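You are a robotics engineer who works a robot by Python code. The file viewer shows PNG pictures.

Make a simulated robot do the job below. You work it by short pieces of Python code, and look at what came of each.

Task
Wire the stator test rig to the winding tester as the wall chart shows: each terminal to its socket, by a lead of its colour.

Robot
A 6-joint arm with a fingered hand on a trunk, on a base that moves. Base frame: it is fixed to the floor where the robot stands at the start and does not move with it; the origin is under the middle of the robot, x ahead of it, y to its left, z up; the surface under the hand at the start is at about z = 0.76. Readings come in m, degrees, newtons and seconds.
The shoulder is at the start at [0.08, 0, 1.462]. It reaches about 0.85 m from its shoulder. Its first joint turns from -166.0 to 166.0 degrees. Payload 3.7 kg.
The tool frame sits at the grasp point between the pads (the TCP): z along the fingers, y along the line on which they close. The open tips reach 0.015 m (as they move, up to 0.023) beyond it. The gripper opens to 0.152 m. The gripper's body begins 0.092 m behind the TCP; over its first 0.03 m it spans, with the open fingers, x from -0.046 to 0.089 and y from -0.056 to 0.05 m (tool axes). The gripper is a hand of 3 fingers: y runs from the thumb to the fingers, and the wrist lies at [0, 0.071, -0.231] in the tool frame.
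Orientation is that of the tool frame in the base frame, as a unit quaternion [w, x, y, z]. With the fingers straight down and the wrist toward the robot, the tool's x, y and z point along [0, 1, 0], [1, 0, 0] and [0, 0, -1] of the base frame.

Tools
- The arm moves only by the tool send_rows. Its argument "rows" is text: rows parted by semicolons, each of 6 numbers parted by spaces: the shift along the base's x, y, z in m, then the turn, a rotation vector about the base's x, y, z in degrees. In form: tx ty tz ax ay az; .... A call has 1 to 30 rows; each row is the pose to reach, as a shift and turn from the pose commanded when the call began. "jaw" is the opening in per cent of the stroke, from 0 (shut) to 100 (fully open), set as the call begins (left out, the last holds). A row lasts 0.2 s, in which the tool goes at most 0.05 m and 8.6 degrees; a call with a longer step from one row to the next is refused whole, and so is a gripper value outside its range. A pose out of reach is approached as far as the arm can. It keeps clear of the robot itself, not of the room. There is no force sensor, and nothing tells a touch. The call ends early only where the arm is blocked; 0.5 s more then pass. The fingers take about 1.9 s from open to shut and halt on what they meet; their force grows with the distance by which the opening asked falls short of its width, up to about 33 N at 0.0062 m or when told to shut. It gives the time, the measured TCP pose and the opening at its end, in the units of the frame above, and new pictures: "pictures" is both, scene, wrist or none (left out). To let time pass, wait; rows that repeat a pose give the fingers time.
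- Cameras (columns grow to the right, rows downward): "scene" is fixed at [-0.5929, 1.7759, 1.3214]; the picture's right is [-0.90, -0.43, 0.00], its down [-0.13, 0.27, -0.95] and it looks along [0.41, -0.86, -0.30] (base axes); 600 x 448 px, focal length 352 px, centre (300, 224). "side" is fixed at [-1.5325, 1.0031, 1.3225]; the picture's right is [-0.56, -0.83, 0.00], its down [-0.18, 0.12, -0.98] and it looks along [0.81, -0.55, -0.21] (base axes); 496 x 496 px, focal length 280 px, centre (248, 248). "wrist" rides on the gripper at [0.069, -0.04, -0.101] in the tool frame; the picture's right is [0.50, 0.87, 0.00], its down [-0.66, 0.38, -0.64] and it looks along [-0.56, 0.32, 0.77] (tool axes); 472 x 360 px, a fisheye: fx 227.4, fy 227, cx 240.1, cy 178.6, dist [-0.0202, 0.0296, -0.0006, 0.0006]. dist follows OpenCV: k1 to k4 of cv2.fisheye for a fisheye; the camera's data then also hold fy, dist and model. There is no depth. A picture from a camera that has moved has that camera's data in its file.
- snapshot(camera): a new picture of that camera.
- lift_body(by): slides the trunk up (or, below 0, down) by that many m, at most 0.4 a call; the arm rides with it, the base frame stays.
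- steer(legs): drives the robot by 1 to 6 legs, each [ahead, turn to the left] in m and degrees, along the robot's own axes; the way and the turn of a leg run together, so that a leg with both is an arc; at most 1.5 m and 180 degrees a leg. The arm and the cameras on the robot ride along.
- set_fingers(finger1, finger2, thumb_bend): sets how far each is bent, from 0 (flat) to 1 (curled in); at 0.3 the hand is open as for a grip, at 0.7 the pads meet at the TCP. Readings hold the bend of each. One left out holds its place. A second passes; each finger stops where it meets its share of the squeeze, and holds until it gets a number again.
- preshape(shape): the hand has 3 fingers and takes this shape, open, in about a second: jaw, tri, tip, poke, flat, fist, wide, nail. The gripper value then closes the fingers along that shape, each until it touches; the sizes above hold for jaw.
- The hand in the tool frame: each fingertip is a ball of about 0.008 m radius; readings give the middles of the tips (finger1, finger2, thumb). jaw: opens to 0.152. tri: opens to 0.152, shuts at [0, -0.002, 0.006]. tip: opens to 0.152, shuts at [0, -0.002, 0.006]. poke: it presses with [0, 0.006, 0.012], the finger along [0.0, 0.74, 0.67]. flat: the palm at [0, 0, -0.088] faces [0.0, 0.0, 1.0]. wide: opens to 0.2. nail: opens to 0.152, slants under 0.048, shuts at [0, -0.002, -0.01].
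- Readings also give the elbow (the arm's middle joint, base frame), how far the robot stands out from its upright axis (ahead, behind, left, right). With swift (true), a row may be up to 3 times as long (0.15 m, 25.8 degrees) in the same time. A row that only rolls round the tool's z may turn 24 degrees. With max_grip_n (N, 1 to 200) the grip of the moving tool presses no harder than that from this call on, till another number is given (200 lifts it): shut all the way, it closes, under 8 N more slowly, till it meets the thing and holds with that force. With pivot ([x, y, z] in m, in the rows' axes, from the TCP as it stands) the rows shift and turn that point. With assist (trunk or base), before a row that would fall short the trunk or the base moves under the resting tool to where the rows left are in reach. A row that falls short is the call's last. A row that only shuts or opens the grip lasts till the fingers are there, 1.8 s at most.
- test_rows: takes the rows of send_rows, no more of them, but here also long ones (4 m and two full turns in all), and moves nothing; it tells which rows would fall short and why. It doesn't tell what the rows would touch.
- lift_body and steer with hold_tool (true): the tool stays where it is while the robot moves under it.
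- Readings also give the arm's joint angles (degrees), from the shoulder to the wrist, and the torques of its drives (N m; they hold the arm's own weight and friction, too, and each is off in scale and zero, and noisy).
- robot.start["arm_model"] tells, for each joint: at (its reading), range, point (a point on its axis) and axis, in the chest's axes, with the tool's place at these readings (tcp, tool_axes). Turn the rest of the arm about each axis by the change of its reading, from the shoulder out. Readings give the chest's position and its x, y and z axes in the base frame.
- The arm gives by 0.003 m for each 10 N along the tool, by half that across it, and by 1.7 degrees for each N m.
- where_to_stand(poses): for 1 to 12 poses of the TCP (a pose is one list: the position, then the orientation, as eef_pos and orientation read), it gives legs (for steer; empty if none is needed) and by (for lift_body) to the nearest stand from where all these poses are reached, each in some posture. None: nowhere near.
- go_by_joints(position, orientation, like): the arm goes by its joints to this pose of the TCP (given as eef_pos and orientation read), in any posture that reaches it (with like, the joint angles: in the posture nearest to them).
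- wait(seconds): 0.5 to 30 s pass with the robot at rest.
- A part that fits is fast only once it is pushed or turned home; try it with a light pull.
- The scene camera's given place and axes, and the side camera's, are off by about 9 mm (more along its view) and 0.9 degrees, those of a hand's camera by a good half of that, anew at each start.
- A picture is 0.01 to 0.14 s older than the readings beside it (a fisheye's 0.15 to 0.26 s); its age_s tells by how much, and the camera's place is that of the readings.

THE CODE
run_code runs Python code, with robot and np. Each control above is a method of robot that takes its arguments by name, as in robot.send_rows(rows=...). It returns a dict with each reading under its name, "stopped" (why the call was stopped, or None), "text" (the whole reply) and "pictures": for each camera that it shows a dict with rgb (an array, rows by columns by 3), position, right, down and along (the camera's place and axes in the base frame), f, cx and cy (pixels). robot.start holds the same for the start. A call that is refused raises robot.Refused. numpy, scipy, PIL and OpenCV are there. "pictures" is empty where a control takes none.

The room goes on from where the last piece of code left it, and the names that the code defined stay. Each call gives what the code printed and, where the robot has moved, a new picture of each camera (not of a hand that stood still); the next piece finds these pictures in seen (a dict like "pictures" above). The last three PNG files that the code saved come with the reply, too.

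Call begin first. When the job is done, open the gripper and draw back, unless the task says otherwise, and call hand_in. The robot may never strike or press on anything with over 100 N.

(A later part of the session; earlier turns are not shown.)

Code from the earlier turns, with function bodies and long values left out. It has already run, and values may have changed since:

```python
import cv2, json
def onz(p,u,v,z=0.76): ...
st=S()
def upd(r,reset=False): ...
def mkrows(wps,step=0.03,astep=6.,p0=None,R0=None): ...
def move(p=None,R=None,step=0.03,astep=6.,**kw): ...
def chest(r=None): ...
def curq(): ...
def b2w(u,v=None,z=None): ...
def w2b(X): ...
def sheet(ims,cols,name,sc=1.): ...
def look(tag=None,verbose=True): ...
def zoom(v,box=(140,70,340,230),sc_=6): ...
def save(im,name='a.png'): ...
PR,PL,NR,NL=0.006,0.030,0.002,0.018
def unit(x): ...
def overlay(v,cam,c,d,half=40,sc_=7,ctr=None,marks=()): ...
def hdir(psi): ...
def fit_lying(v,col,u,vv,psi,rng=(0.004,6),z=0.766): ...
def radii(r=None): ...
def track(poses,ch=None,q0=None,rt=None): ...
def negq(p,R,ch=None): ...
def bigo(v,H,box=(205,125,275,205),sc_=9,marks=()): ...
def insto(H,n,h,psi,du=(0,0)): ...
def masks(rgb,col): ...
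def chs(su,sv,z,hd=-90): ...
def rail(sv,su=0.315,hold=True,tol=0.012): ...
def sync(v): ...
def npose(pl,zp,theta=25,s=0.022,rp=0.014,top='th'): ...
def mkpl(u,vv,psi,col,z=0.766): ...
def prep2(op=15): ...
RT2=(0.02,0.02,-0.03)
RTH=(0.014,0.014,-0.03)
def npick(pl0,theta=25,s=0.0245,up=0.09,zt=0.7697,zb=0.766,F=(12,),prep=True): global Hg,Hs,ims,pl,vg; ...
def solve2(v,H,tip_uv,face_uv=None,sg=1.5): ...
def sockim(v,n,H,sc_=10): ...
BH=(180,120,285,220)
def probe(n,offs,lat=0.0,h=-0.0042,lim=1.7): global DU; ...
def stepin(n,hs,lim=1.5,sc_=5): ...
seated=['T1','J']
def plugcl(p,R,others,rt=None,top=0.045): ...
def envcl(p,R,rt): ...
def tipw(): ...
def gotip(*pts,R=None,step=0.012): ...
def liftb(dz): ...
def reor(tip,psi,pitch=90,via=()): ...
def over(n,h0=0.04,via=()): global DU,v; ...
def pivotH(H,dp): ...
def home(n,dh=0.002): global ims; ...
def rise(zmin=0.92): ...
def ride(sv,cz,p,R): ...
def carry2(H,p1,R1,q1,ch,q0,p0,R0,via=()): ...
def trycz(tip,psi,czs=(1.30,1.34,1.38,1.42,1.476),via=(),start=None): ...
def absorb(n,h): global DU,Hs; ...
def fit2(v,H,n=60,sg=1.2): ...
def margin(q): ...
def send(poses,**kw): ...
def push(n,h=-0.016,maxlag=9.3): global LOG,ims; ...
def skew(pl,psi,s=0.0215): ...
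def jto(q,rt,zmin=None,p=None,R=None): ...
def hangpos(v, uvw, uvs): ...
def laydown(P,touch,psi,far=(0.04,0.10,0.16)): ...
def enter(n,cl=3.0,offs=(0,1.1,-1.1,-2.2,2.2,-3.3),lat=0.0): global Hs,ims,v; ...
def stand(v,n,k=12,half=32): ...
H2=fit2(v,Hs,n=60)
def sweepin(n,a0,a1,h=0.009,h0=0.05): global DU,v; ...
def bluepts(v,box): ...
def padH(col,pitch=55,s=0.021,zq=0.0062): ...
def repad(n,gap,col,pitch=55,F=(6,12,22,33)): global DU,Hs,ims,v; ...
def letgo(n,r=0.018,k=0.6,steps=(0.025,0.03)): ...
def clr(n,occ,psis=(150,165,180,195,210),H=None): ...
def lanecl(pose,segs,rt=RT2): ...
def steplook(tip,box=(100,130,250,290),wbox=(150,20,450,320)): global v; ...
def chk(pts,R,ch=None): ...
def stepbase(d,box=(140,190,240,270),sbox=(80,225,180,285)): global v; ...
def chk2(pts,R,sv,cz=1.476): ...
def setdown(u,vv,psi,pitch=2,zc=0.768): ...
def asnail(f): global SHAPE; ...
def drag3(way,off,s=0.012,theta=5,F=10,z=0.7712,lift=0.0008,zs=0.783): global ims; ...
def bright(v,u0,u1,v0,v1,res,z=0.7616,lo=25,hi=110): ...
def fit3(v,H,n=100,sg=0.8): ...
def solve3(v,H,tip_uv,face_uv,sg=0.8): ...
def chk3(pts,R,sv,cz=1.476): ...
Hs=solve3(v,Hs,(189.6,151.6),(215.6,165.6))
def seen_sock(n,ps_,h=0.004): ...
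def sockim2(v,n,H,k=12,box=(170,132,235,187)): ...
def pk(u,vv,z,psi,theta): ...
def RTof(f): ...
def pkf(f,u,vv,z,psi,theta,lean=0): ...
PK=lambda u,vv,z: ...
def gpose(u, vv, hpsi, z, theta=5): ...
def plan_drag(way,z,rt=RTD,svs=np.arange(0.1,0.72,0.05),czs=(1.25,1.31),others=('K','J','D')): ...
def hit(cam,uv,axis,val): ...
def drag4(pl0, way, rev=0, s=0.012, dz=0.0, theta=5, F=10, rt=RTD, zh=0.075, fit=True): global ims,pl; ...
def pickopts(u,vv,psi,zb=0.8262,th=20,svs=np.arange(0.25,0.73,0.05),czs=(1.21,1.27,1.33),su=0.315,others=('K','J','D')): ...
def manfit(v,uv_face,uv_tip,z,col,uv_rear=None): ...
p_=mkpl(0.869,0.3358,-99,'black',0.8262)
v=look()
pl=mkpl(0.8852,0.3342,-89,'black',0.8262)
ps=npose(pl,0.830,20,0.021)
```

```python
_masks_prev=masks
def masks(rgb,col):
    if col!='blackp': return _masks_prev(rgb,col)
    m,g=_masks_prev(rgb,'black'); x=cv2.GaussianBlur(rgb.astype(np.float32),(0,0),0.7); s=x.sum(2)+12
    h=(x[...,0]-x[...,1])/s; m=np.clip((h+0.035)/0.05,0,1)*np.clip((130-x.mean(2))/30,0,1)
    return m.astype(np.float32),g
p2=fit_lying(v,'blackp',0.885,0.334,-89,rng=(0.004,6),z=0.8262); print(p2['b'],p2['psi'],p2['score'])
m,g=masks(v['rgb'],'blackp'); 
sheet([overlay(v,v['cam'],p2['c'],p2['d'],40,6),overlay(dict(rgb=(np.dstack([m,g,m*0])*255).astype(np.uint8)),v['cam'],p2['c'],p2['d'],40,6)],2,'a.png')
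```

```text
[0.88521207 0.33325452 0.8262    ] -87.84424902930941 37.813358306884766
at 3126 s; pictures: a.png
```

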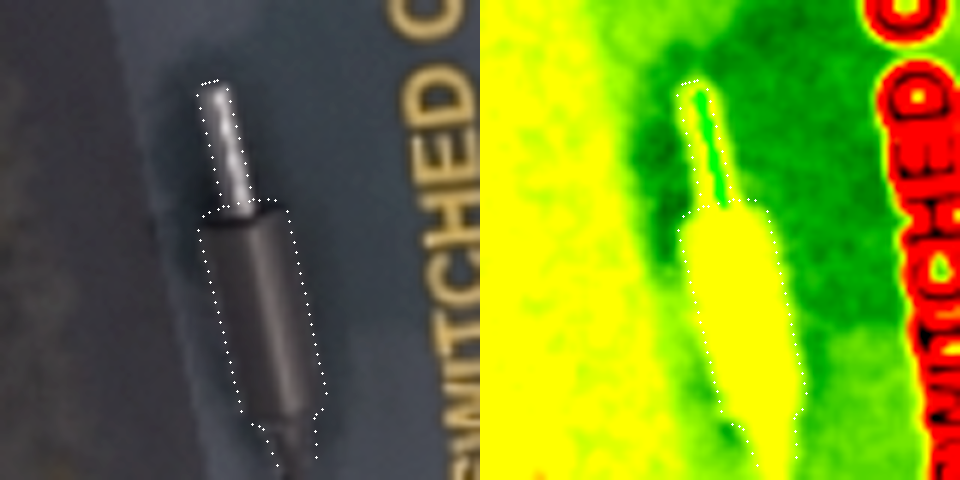

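```python
def masks(rgb,col):
    if col!='blackp': return _masks_prev(rgb,col)
    x=cv2.GaussianBlur(rgb.astype(np.float32),(0,0),0.7); s=x.sum(2)+12
    h=(x[...,0]-x[...,1])/s; m=np.clip((h+0.035)/0.05,0,1)*np.clip((130-x.mean(2))/30,0,1)
    g=np.clip((rgb.astype(np.float32).min(2)-45)/45,0,1)
    return m.astype(np.float32),g.astype(np.float32)
pl=fit_lying(v,'blackp',0.885,0.334,-89,rng=(0.004,6),z=0.8262); print(pl['b'],pl['psi'],pl['score'])
move(st.p+b2w(-0.03,0,0.03)-b2w(0,0,0))
prep2()
p,R=npose(pl,0.786+0.0602+0.07,20,0.021); ride(0.52,1.20,p,R)
p,R=npose(pl,0.786+0.0602,20,0.021); ps=mkrows([(p,R)],0.012); tr=track(ps+[npose(pl,0.83,20,0.021)],rt=RT2); print(tr)
assert tr and tr['margin']>2 and tr['jump']<20
send(ps); v=look(); sync(v)
p2=fit_lying(v,'blackp',pl['b'][0],pl['b'][1],pl['psi'],rng=(0.003,4),z=0.8262); print(p2['b'],p2['psi'],p2['score'])
sheet([overlay(v,v['cam'],pl['c'],pl['d'],40,6),overlay(v,v['cam'],p2['c'],p2['d'],40,6)],2,'a.png')
```

```text
[0.88488415 0.3339269  0.8262    ] -88.75931168873099 54.649139404296875
{'margin': np.float64(19.9), 'jump': np.float64(4.3), 'q': array([ 93.,  56.,   0.,  36., -60., -87., -94.]), 'cl': {'arm': (0.067, 'wall'), 'fing': (-0.002, 'tester'), 'body': (0.066, 'wall')}}
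loc n=4 med px 0.04 true-cmd mm [ 1.2 -0.4 -1.2] deg [-0.01 -0.25 -0.21] true-read [ 0.5 -0.  -0.4]
[0.88527267 0.33301948 0.8262    ] -87.16183768280786 37.96307373046875
at 3155 s; pictures: scene, wrist, side, a.png
```

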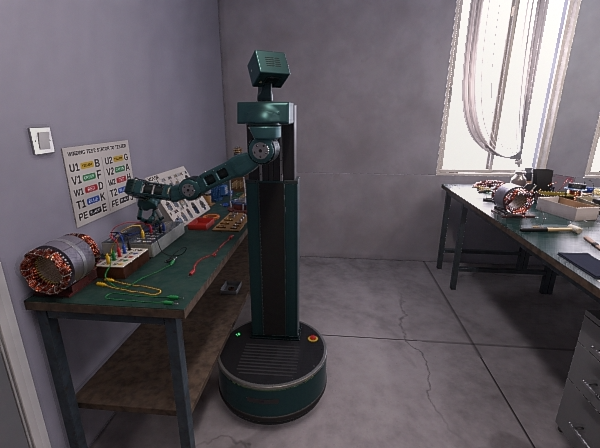

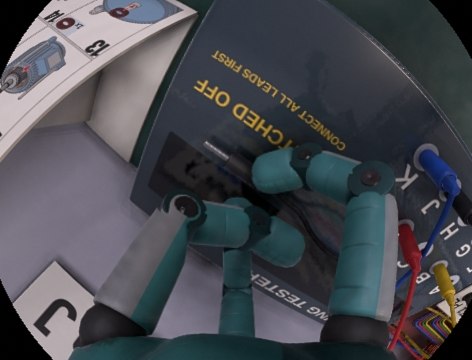

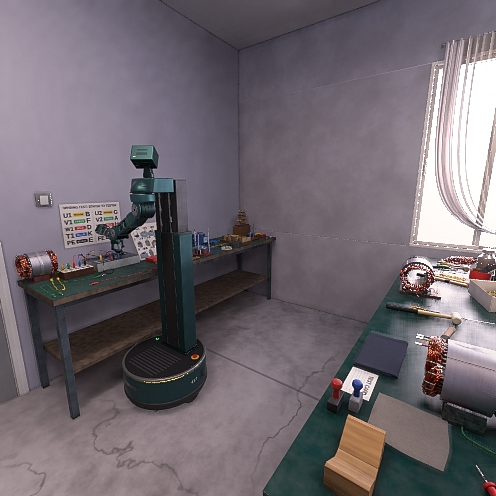

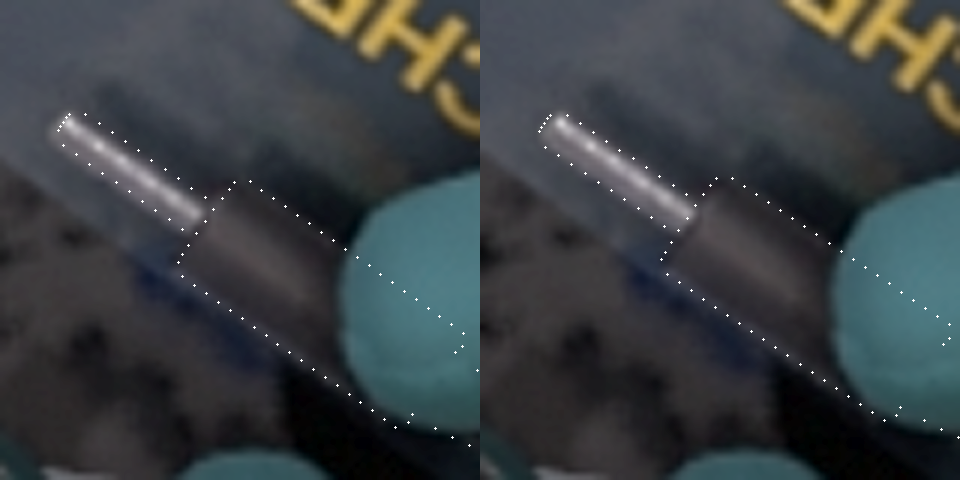

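```python
npick(p2,theta=20,s=0.021,up=0.012,zt=0.7697,zb=0.8262); print(Hs['x'].round(1))
```

```text
{'margin': np.float64(26.2), 'jump': np.float64(3.3), 'q': array([ 93.,  55.,   0.,  40., -60., -87., -97.]), 'cl': {'arm': (0.071, 'wall'), 'fing': (0.0, 'tester'), 'body': (0.068, 'wall')}}
plug [0.885  0.3339 0.8262] -87.6 38 nf 4
offset [ 0.2 -0.6 -0.9] plug [0.8848 0.3337 0.8262] -87.3 38
lag 0.4 torque -0.3
 close 8 [(14.0, -7.7), (13.0, -7.0)]
on table [-3.9  2.8 21.5 70.2 -2.4] 31
[(11.3, -1.1), (11.9, -0.8), (-29.5, -40.8)]
held [-13.6   0.   28.5  60.8  -2.5] 34 [(11.3, -1.1), (11.9, -0.8)]
[-13.6   0.   28.5  60.8  -2.5]
at 3172 s; pictures: scene, wrist, side, b.png, a.png
```

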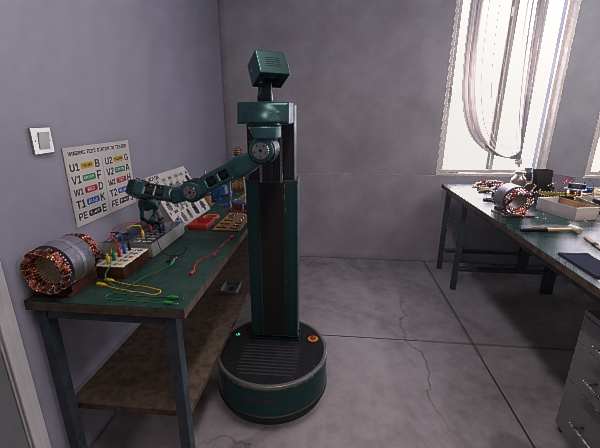

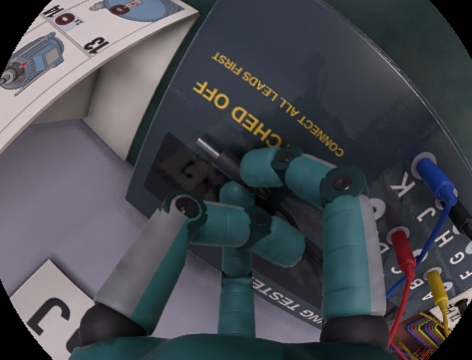

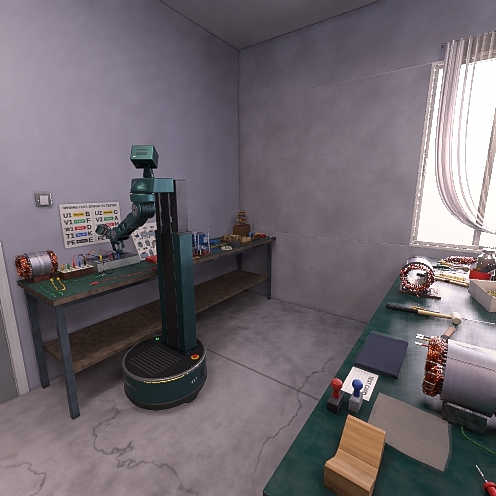

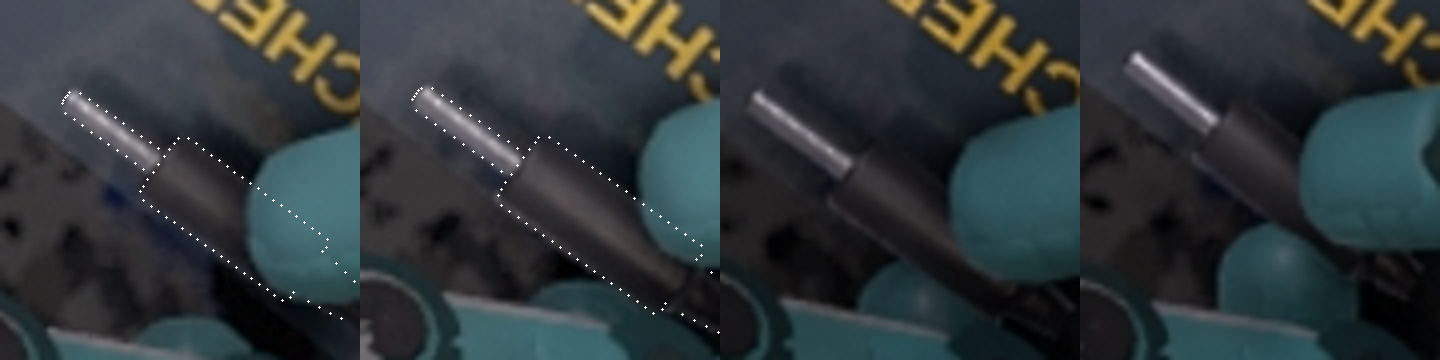

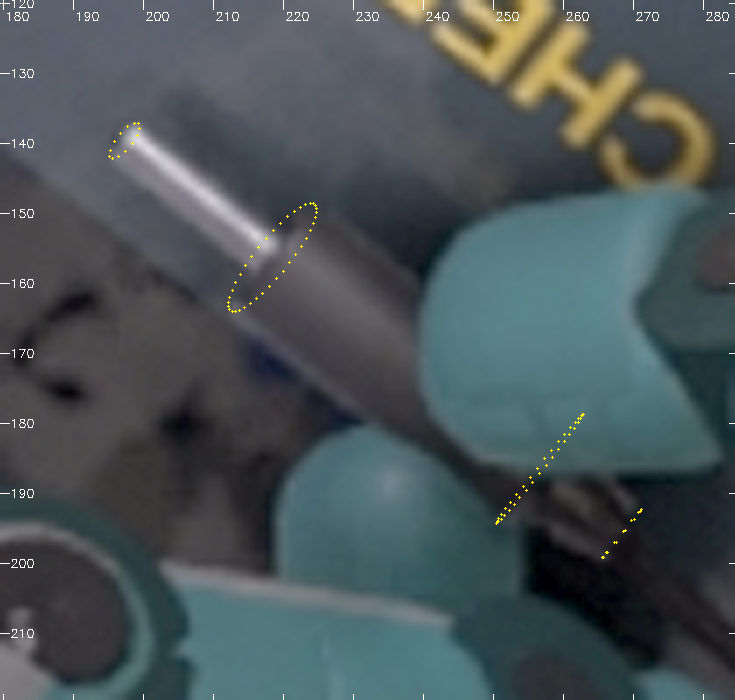

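```python
liftb(0.07)
T=tipw(); gotip((0.86,0.35,T[2]+0.01))
r=robot.lift_body(by=0.06,hold_tool=True); upd(r,True); print(r['stopped'],chest()[0],tipw().round(3),curq().round())
PSI=206
for sv,cz in ((0.52,1.33),(0.47,1.33),(0.42,1.33),(0.42,1.39),(0.47,1.39),(0.52,1.39),(0.37,1.39)):
    ch=chs(0.315,sv,cz,90); o=[]
    for h in (0.06,-0.02):
        q=negq(*insto(Hs,'E',h,PSI),ch); o.append(None if q is None else (round(margin(q)),q.round()))
    q=negq(st.p,st.R,ch); print(sv,cz,o,None if q is None else round(margin(q)))
clr('E',seated,(195,200,206,212))
```

```text
chest 1.267 [0.887 0.312 0.89 ] [(11.3, -1.1), (11.9, -0.8)]
[0.86 0.35 0.9 ] [  89.   47.    0.   60.  -61.  -97. -106.] [(11.3, -1.1), (11.9, -0.8)]
None [0.1459 0.522  1.3266] [0.861 0.35  0.9  ] [ 89.  46.   0.  50. -60. -91. -96.]
0.52 1.33 [(14, array([ 116.,   24.,    0.,   86.,   19., -100.,  -51.])), (14, array([116.,  23.,   0.,  70.,  19., -84., -56.]))] 24
0.47 1.33 [(15, array([ 110.,   21.,    0.,   91.,   18., -100.,  -45.])), (20, array([110.,  19.,   0.,  76.,  17., -84., -50.]))] 20
0.42 1.33 [(16, array([103.,  19.,   0.,  95.,  16., -99., -38.])), (27, array([103.,  17.,   0.,  80.,  16., -83., -43.]))] 17
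0.42 1.39 [(27, array([103.,  17.,   0.,  84.,  16., -87., -42.])), (27, array([103.,  18.,   0.,  65.,  17., -70., -47.]))] None
0.47 1.39 [(20, array([110.,  19.,   0.,  81.,  17., -88., -48.])), (20, array([110.,  21.,   0.,  60.,  18., -70., -54.]))] None
0.52 1.39 [(14, array([116.,  23.,   0.,  75.,  19., -88., -55.])), (14, array([116.,  26.,   0.,  52.,  20., -69., -62.]))] 21
0.37 1.39 [(29, array([ 96.,  15.,   0.,  87.,  14., -86., -35.])), (34, array([ 96.,  17.,   0.,  67.,  15., -69., -39.]))] None
E 195 {'J': np.float64(-1.1), 'K': np.float64(-3.0)} {'tester': -3}
E 200 {'J': np.float64(-0.6), 'K': np.float64(0.8)} {'tester': -3}
E 206 {'J': np.float64(1.8), 'K': np.float64(5.4)} {'tester': -3}
E 212 {'J': np.float64(5.2), 'K': np.float64(3.7)} {'tester': -3}
        if v['nf']>=4: sync(v); move(*insto(Hs,n,0.0012,PSI,du),step=0.003)
        move(*insto(Hs,n,h,PSI,du),step=0.002); v=look(verbose=False); e=w2b(v['p']-v['cp'])*1000
        print('off',o,e.round(1),v['nf'],st.r['joint torques'][1])
        if e[2]<lim: DU=du; return v
    DU=None; return v

at 3176 s; pictures: scene, wrist, side
```

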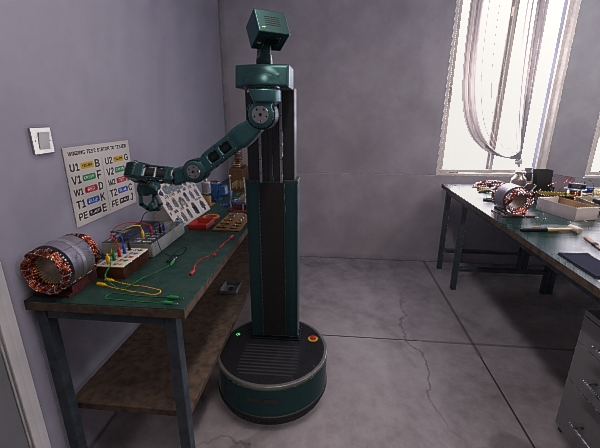

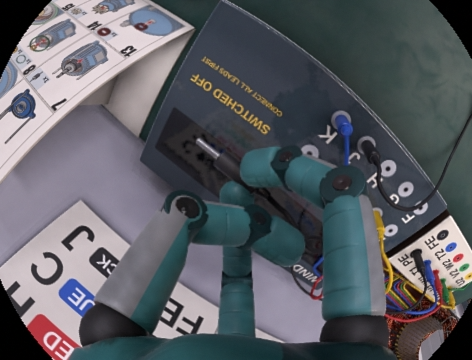

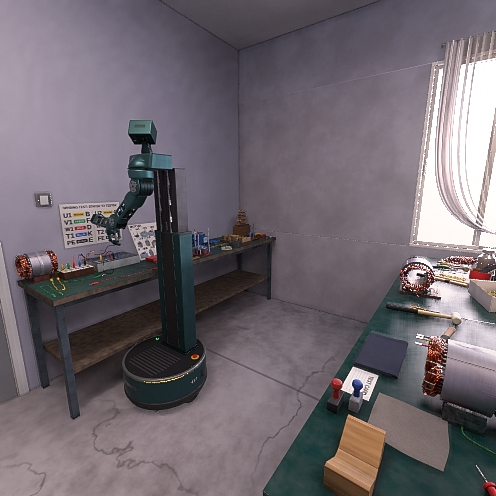

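```python
gotip((0.86,0.36,0.92))
rail(0.45)
reor((0.865,0.40,0.915),206)
r=robot.lift_body(by=0.04,hold_tool=True); upd(r,True); print(r['stopped'],chest()[0],tipw().round(3),curq().round())
v=look(); 
if v['nf']>=5: sync(v)
H2=fit2(v,Hs); H3=fit3(v,Hs)
sheet([bigo(v,H2,BH,6),bigo(v,H3,BH,6)],2,'a.png'); save(zoom(v,(0,0,472,360),2),'b.png')
```

```text
[0.86 0.36 0.92] [ 88.  46.   0.  54. -60. -94. -99.] [(11.3, -1.1), (11.9, -1.2)]
base {'u': 0.317, 'v': 0.37, 'hd': 90.3, 'su': 0.315, 'sv': 0.449, 'z': 1.327}
Traceback (most recent call last):
  File "code414", line 3, in <module>
    reor((0.865,0.40,0.915),206)
    ~~~~^^^^^^^^^^^^^^^^^^^^^^^^
  File "code206", line 3, in reor
    ps=carrypath(Hs,p,R,q,via); tr=track(ps,rt=RTH); assert tr and tr['margin']>1.5 and tr['jump']<20 and min(x[0] for x in tr['cl'].values())>0.002,tr
                                                            ^^^^^^^^^^^^^^^^^^^^^^^^^^^^^^^^^^^^^^^^^^^^^^^^^^^^^^^^^^^^^^^^^^^^^^^^^^^^^^^^^^^^^^^^
AssertionError: {'margin': np.float64(1.5), 'jump': np.float64(4.2), 'q': array([ 110.,   26.,    0.,   92.,   18., -105.,  -43.]), 'cl': {'arm': (0.101, 'wall'), 'fing': (0.076, 'mchart'), 'body': (0.089, 'mchart')}}
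at 3179 s; pictures: scene, wrist, side
```

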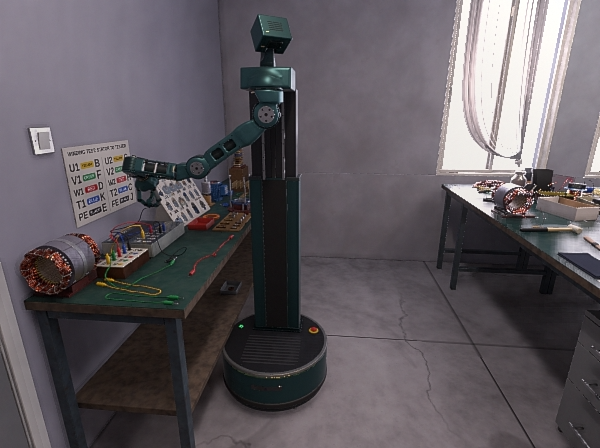

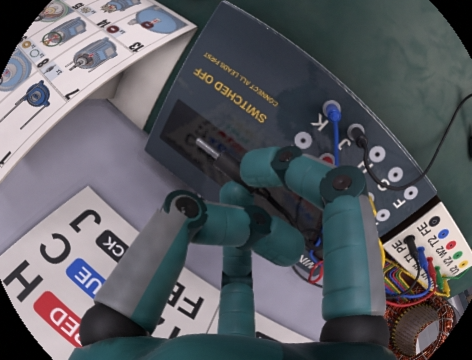

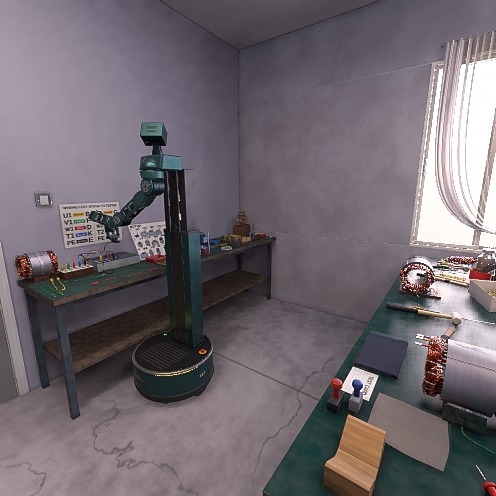

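```python
r=robot.lift_body(by=0.03,hold_tool=True); upd(r,True); print(r['stopped'],chest()[0],tipw().round(3),curq().round())
reor((0.865,0.40,0.895),206)
v=look(); 
if v['nf']>=5: sync(v)
H2=fit2(v,Hs); H3=fit3(v,Hs)
sheet([bigo(v,H2,BH,6),bigo(v,H3,BH,6)],2,'a.png'); save(zoom(v,(0,0,472,360),2),'b.png')
```

```text
None [0.1703 0.4544 1.3554] [0.86  0.359 0.923] [ 81.  48.   0.  44. -60. -97. -89.]
[0.865 0.4   0.895] [110.  23.   0.  85.  17. -96. -46.] [(11.3, -1.1), (11.9, -1.2)]
loc n=2 med px 0.05 true-cmd mm [ 0.3 -1.2  0. ] deg [ 0.08  0.07 -0.07] true-read [-0.  -0.   0.3]
held [-15.6   0.   26.5  69.5  -2.8] 22 [(11.3, -1.1), (11.9, -1.2)]
prior [-0.4 -0.8] held [-15.9  -0.3  26.1  71.2  -1.3] 21
at 3185 s; pictures: scene, wrist, side, a.png, b.png
```

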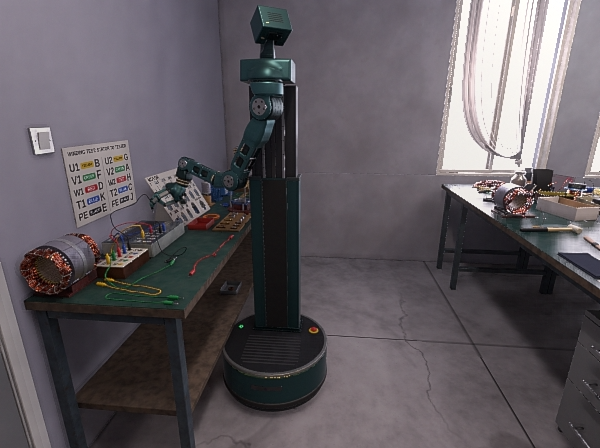

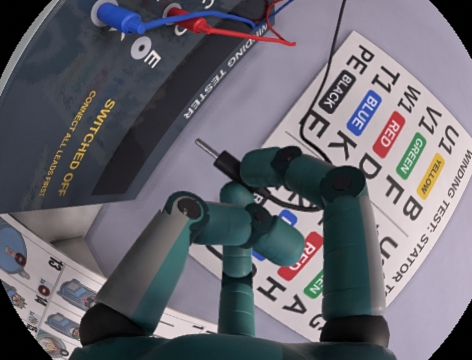

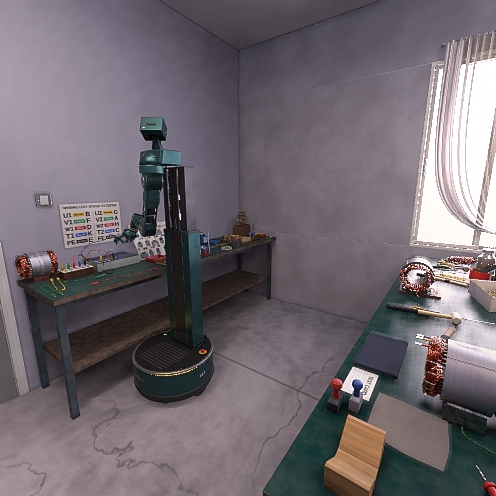

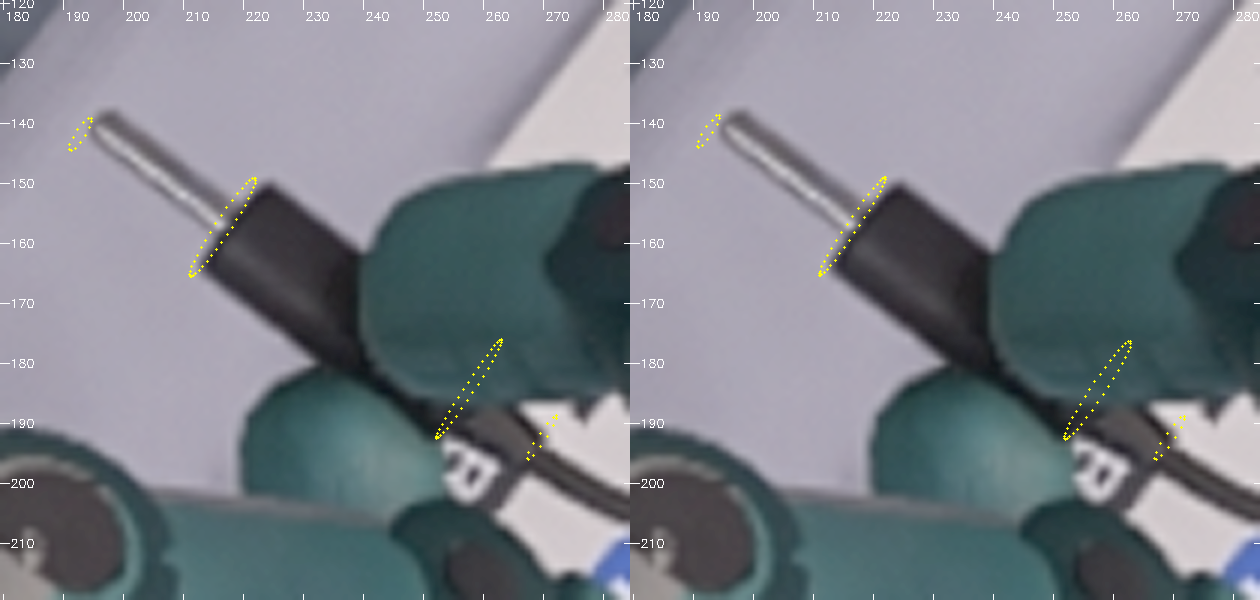

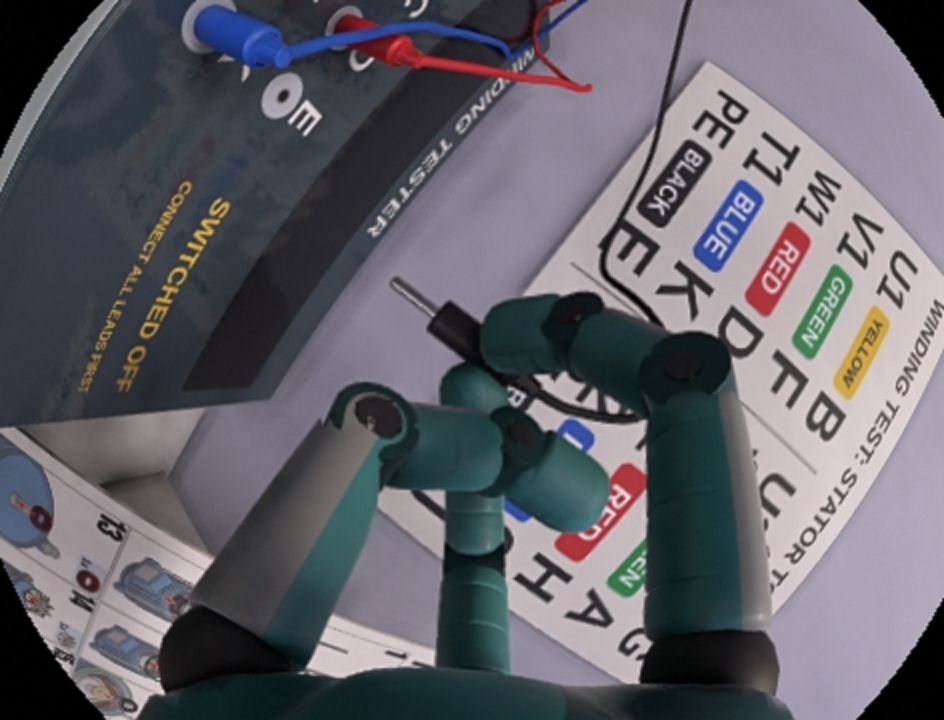

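```python
Hs['col']='black'
H2=fit2(v,Hs); H3=fit3(v,Hs)
sheet([bigo(v,H2,BH,6),bigo(v,H3,BH,6)],2,'a.png')
```

```text
held [-13.2  -0.   28.2  60.6  -2.7] 1 [(11.3, -1.1), (11.9, -1.2)]
prior [-0.4 -0.8] held [-6.9 -0.4 27.9 58.3 -0.7] 1
at 3185 s; pictures: a.png
```

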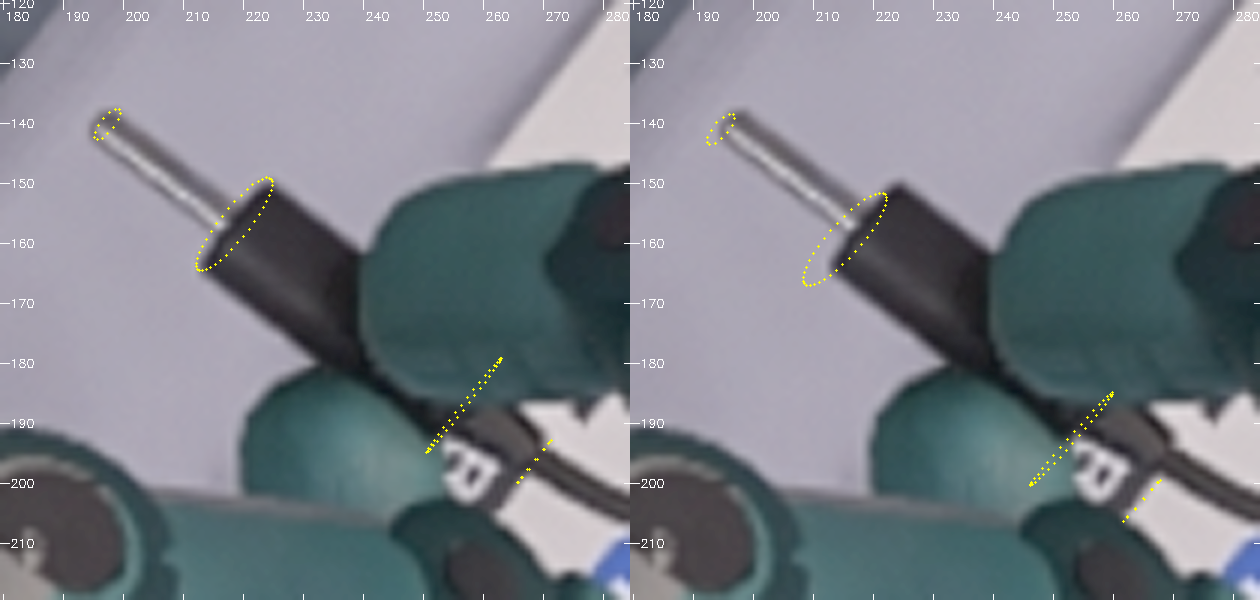

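```python
Hs=solve2(v,Hs,(196.4,140.0),(218.7,157.4))
clr('E',seated,(203,206,209))
PSI=207; over('E',0.05); save(zoom(v,(100,20,380,260),3),'b.png')
```

```text
held [-13.5   0.   27.7  62.7  -2. ]
E 203 {'J': np.float64(-0.9), 'K': np.float64(2.6)} {'tester': -5}
E 206 {'J': np.float64(0.6), 'K': np.float64(4.9)} {'tester': -5}
E 209 {'J': np.float64(2.5), 'K': np.float64(5.6)} {'tester': -5}
11 {'margin': np.float64(19.6), 'jump': np.float64(5.5), 'q': array([108.,  18.,   0.,  75.,  18., -79., -49.]), 'cl': {'arm': (0.16, 'tester'), 'fing': (0.009, 'tester'), 'body': (0.04, 'tester')}}
loc n=3 med px 0.03 true-cmd mm [ 0.1 -1.3  0.3] deg [0.2  0.09 0.03] true-read [-0.2 -1.   1. ]
[(11.3, -1.1), (11.9, -1.2), (-29.9, -40.4)]
loc n=4 med px 0.10 true-cmd mm [-0.2 -1.8  0.7] deg [ 0.14 -0.03 -0.05] true-read [-0.3 -1.2  1.2]
at 3190 s; pictures: scene, wrist, side, a.png, b.png
```

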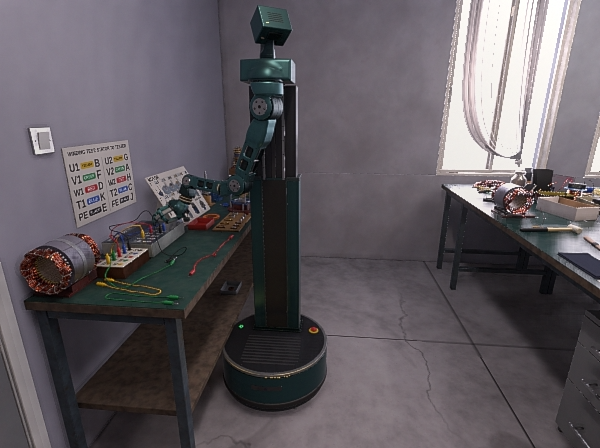

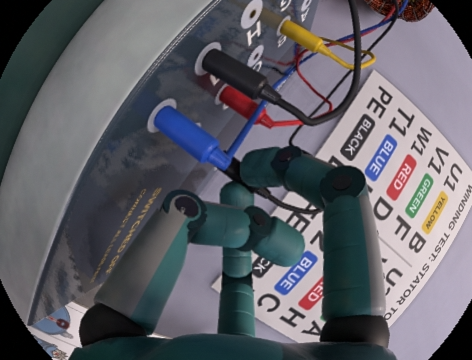

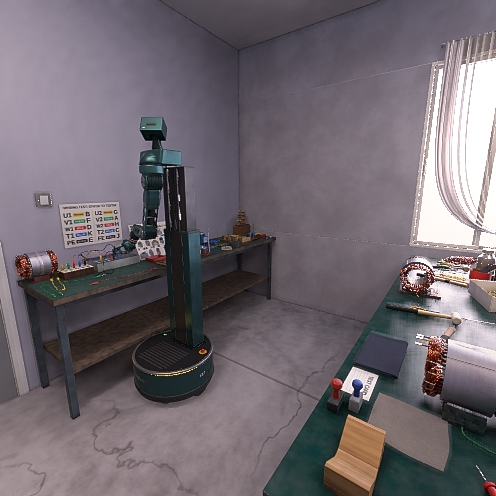

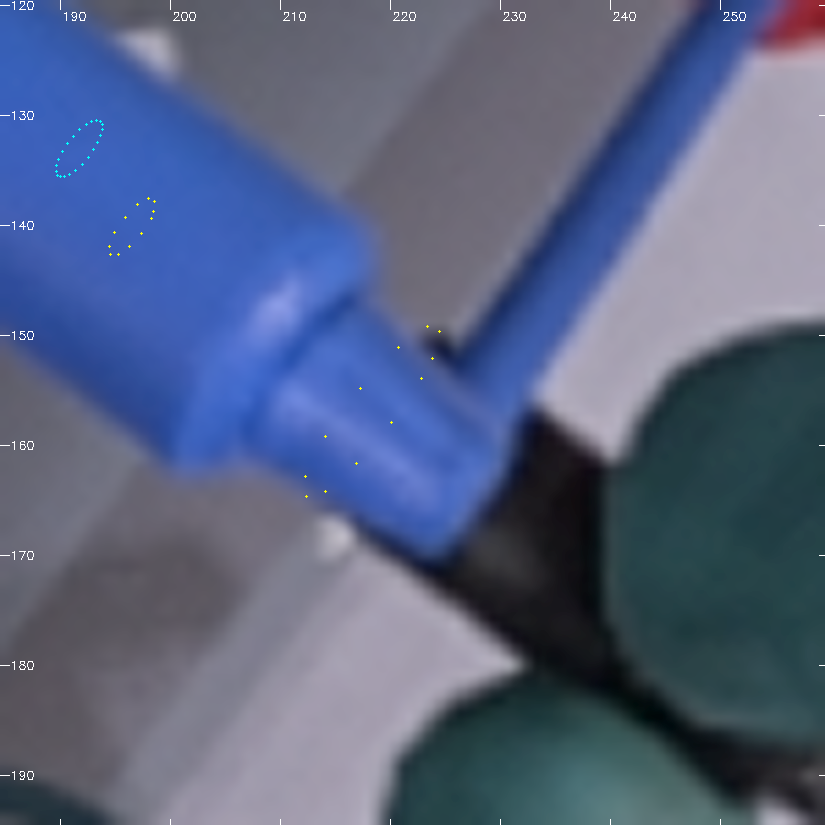

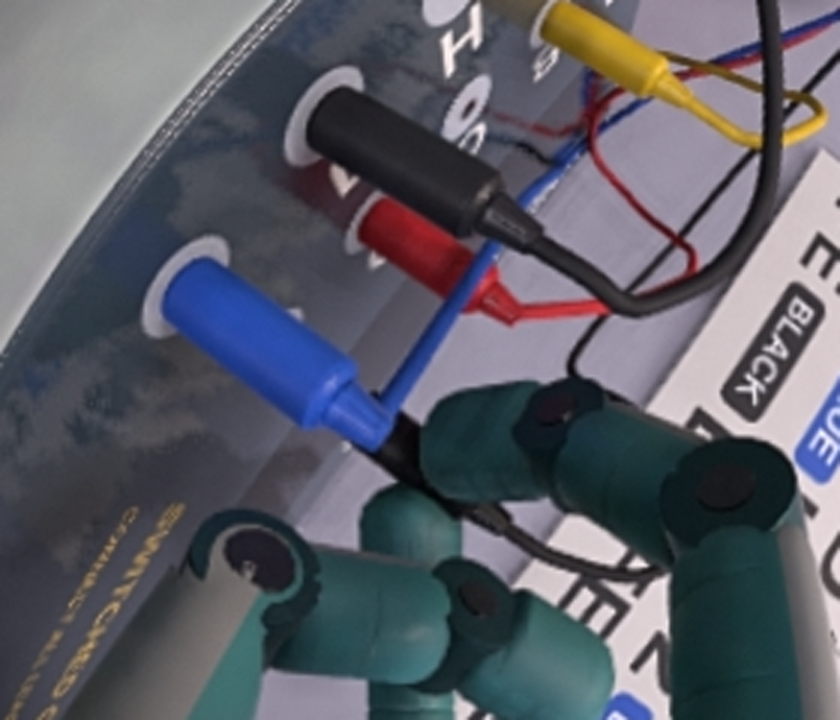

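```python
for ps_ in (195,200,204,207,210,214,218,222):
    try: print(ps_,seen_sock('E',ps_))
    except Exception as e: print(e); break
clr('E',seated,(200,204,207,210,214,218,222))
```

```text
            if -dv[2]/np.linalg.norm(dv)<EMIN: continue
            h=(T.shape[0]//2)*0.0004
            o=subpix(cv2.matchTemplate(patch(v,cam,c,h+(srch if it==0 else 0.002),0.0004),T,cv2.TM_CCOEFF_NORMED))
            if o and o[2]>thr: Xs.append(c); uvs.append(proj(cam,c+b2w(-o[0]*0.0004,-o[1]*0.0004,0)))
        if len(Xs)<2: break
        Xs=np.array(Xs); uvs=np.array(uvs)
195 {'J': 22.1, 'K': -10.8, 'D': 33.0}
200 {'J': 26.5, 'K': -7.1, 'D': 33.6}
204 {'J': 29.8, 'K': -4.0, 'D': 33.9}
207 {'J': 32.3, 'K': -1.7, 'D': 34.0}
210 {'J': 34.6, 'K': 0.6}
214 {'J': 37.5, 'K': 3.6}
218 {'J': 40.3, 'K': 6.7}
222 {'J': 42.9, 'K': 9.7}
E 200 {'J': np.float64(-2.1), 'K': np.float64(0.3)} {'tester': -5}
E 204 {'J': np.float64(-0.5), 'K': np.float64(3.4)} {'tester': -5}
E 207 {'J': np.float64(1.2), 'K': np.float64(5.6)} {'tester': -5}
E 210 {'J': np.float64(3.1), 'K': np.float64(5.0)} {'tester': -5}
E 214 {'J': np.float64(5.8), 'K': np.float64(2.1)} {'tester': -5}
E 218 {'J': np.float64(8.7), 'K': np.float64(-0.7)} {'tester': -5}
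E 222 {'J': np.float64(11.7), 'K': np.float64(-3.6)} {'tester': -5}
at 3190 s; pictures: none, as the robot has not moved
```

```python
for ps_ in (218,222):
  for h in (0.005,-0.005,-0.012):
    p,R=insto(Hs,'E',h,ps_); print(ps_,h,plugcl(p,R,['J','K','D']),envcl(p,R,RTH),negq(p,R) is not None and round(margin(negq(p,R))))
PSI=222; DU=np.zeros(2); move(*insto(Hs,'E',0.005,PSI),step=0.004,astep=3); v=look()
if v['nf']>=4: sync(v); move(*insto(Hs,'E',0.003,PSI),step=0.004); v=look()
save(sockim(v,'E',Hs,11),'a.png'); save(zoom(v,(100,20,380,260),3),'b.png')
```

```text
218 0.005 {'J': np.float64(20.0), 'K': np.float64(10.8), 'D': np.float64(27.1)} {'tester': 20} 20
218 -0.005 {'J': np.float64(14.5), 'K': np.float64(5.2), 'D': np.float64(25.3)} {'tester': 10} 20
218 -0.012 {'J': np.float64(11.4), 'K': np.float64(1.9), 'D': np.float64(25.2)} {'tester': 3} 20
222 0.005 {'J': np.float64(21.4), 'K': np.float64(10.0), 'D': np.float64(28.3)} {'tester': 20} 19
222 -0.005 {'J': np.float64(16.4), 'K': np.float64(3.9), 'D': np.float64(26.9)} {'tester': 10} 19
222 -0.012 {'J': np.float64(13.7), 'K': np.float64(-0.2), 'D': np.float64(26.7)} {'tester': 3} 19
loc n=4 med px 0.06 true-cmd mm [ 0.3 -2.  -0. ] deg [ 0.33 -0.01 -0.13] true-read [ 1.3 -0.1  0.6]
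loc n=5 med px 0.05 true-cmd mm [ 1.8  1.5 -0.6] deg [-0.07 -0.1   0.09] true-read [ 1.8 -1.1  0.5]
at 3193 s; pictures: scene, wrist, side, a.png, b.png
```

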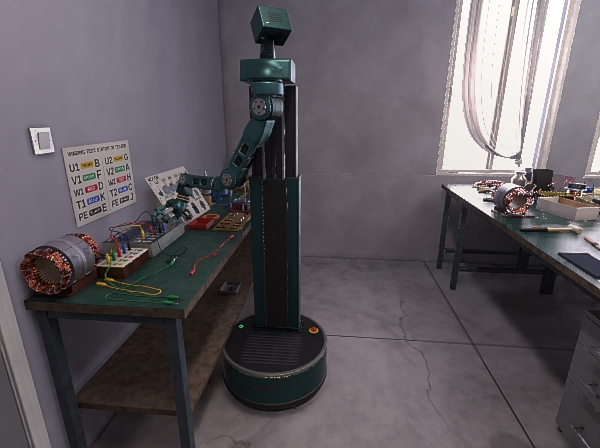

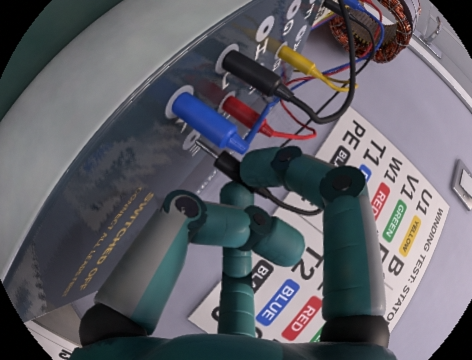

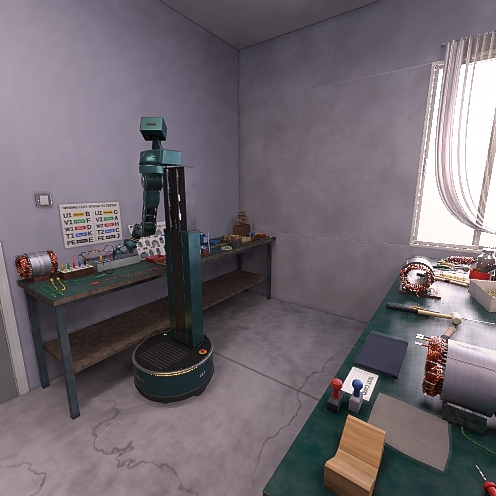

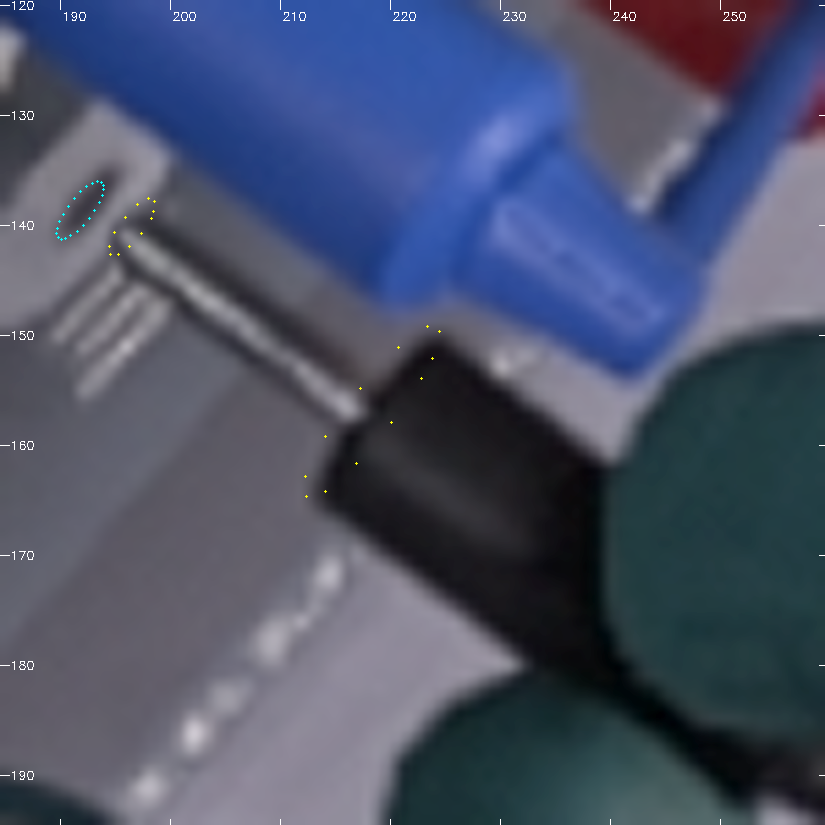

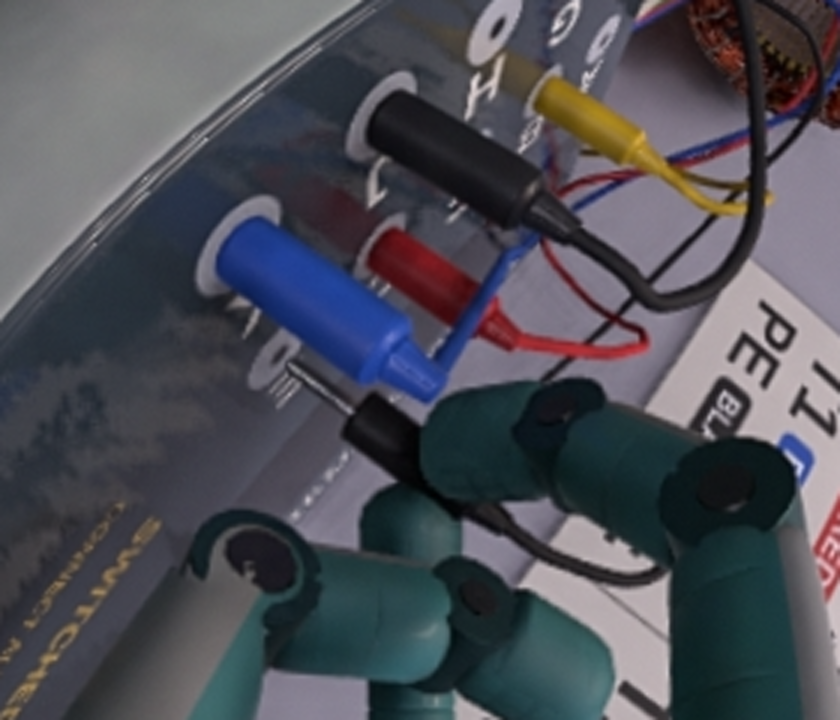

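```python
Hs=solve2(v,Hs,(195.8,141.2),(218.6,157.7))
v=probe('E',(0,1.1,-1.1,-2.2,2.2)); print(DU,radii()[:2])
save(sockim(v,'E',Hs,11),'a.png')
```

```text
held [-13.6   0.1  27.1  64.   -2.5]
off 0 [ 0.7 -0.1  3.6] 6 9.53
off 1.1 [ 1.1 -0.3  3.2] 6 9.86
off -1.1 [ 0.7 -0.5  3.4] 6 8.79
off -2.2 [ 0.5 -0.3  3.2] 6 9.34
off 2.2 [0.4 0.4 0.8] 6 12.02
[0.0021489  0.00047143] [(10.1, -1.8), (12.8, -1.0)]
at 3212 s; pictures: scene, wrist, side, a.png
```

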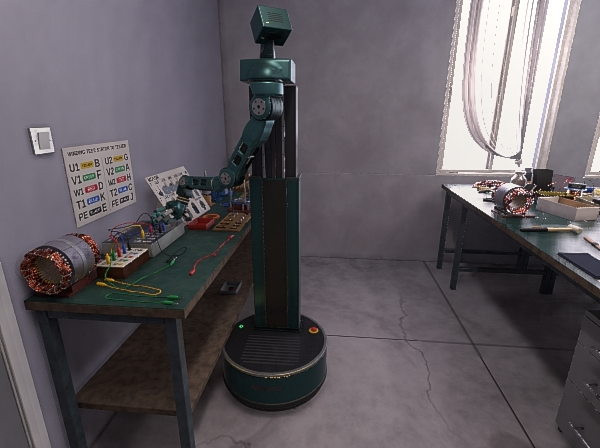

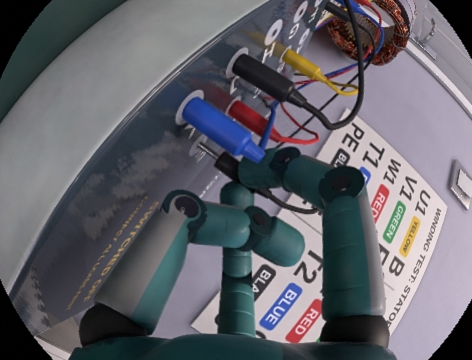

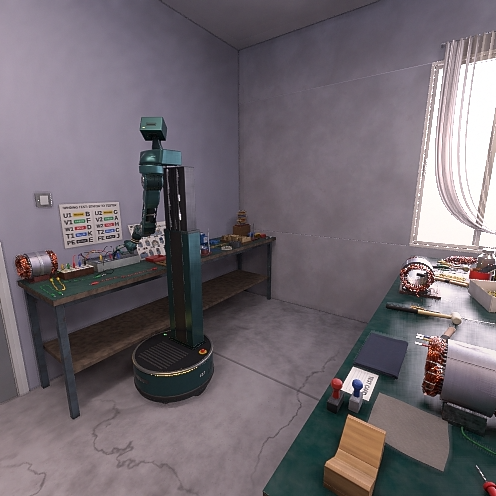

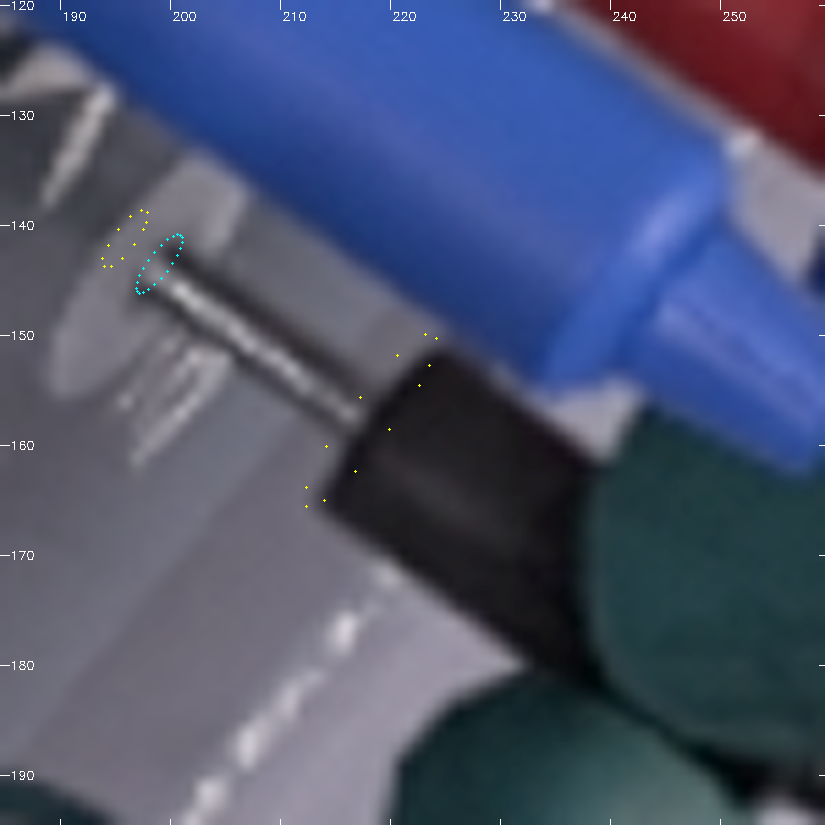

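```python
ims=[]; absorb('E',-0.0045); stepin('E',(-0.007,-0.009),4.5)
PSI=216; move(*insto(Hs,'E',-0.009,PSI,DU),step=0.002,astep=2); stepin('E',(-0.009,),9)
print(Hs['x'].round(1)); clr('E',seated,(204,207,210,214))
sheet(ims,3,'a.png')
```

```text
absorbed [-13.8  -0.1  26.5  66.6  -0.7]
-0.007 [-0.   0.   0.9] 3 [10.19, -0.84, 4.1] [(10.1, -1.8), (12.8, -1.0), (-29.6, -39.9)]
-0.009 [1.  0.8 1.5] 2 [10.03, -0.57, 3.76] [(10.1, -1.8), (12.8, -1.0), (-29.6, -39.9)]
-0.009 [0.4 0.3 1.2] 3 [9.43, -0.57, 3.87] [(10.1, -1.8), (12.8, -1.0), (-29.0, -39.8)]
[-13.8  -0.1  26.5  66.6  -0.7]
E 204 {'J': np.float64(-3.5), 'K': np.float64(1.6)} {'tester': -9}
E 207 {'J': np.float64(-1.5), 'K': np.float64(3.9)} {'tester': -9}
E 210 {'J': np.float64(0.8), 'K': np.float64(5.5)} {'tester': -9}
E 214 {'J': np.float64(4.0), 'K': np.float64(2.6)} {'tester': -9}
at 3217 s; pictures: scene, wrist, side, a.png
```

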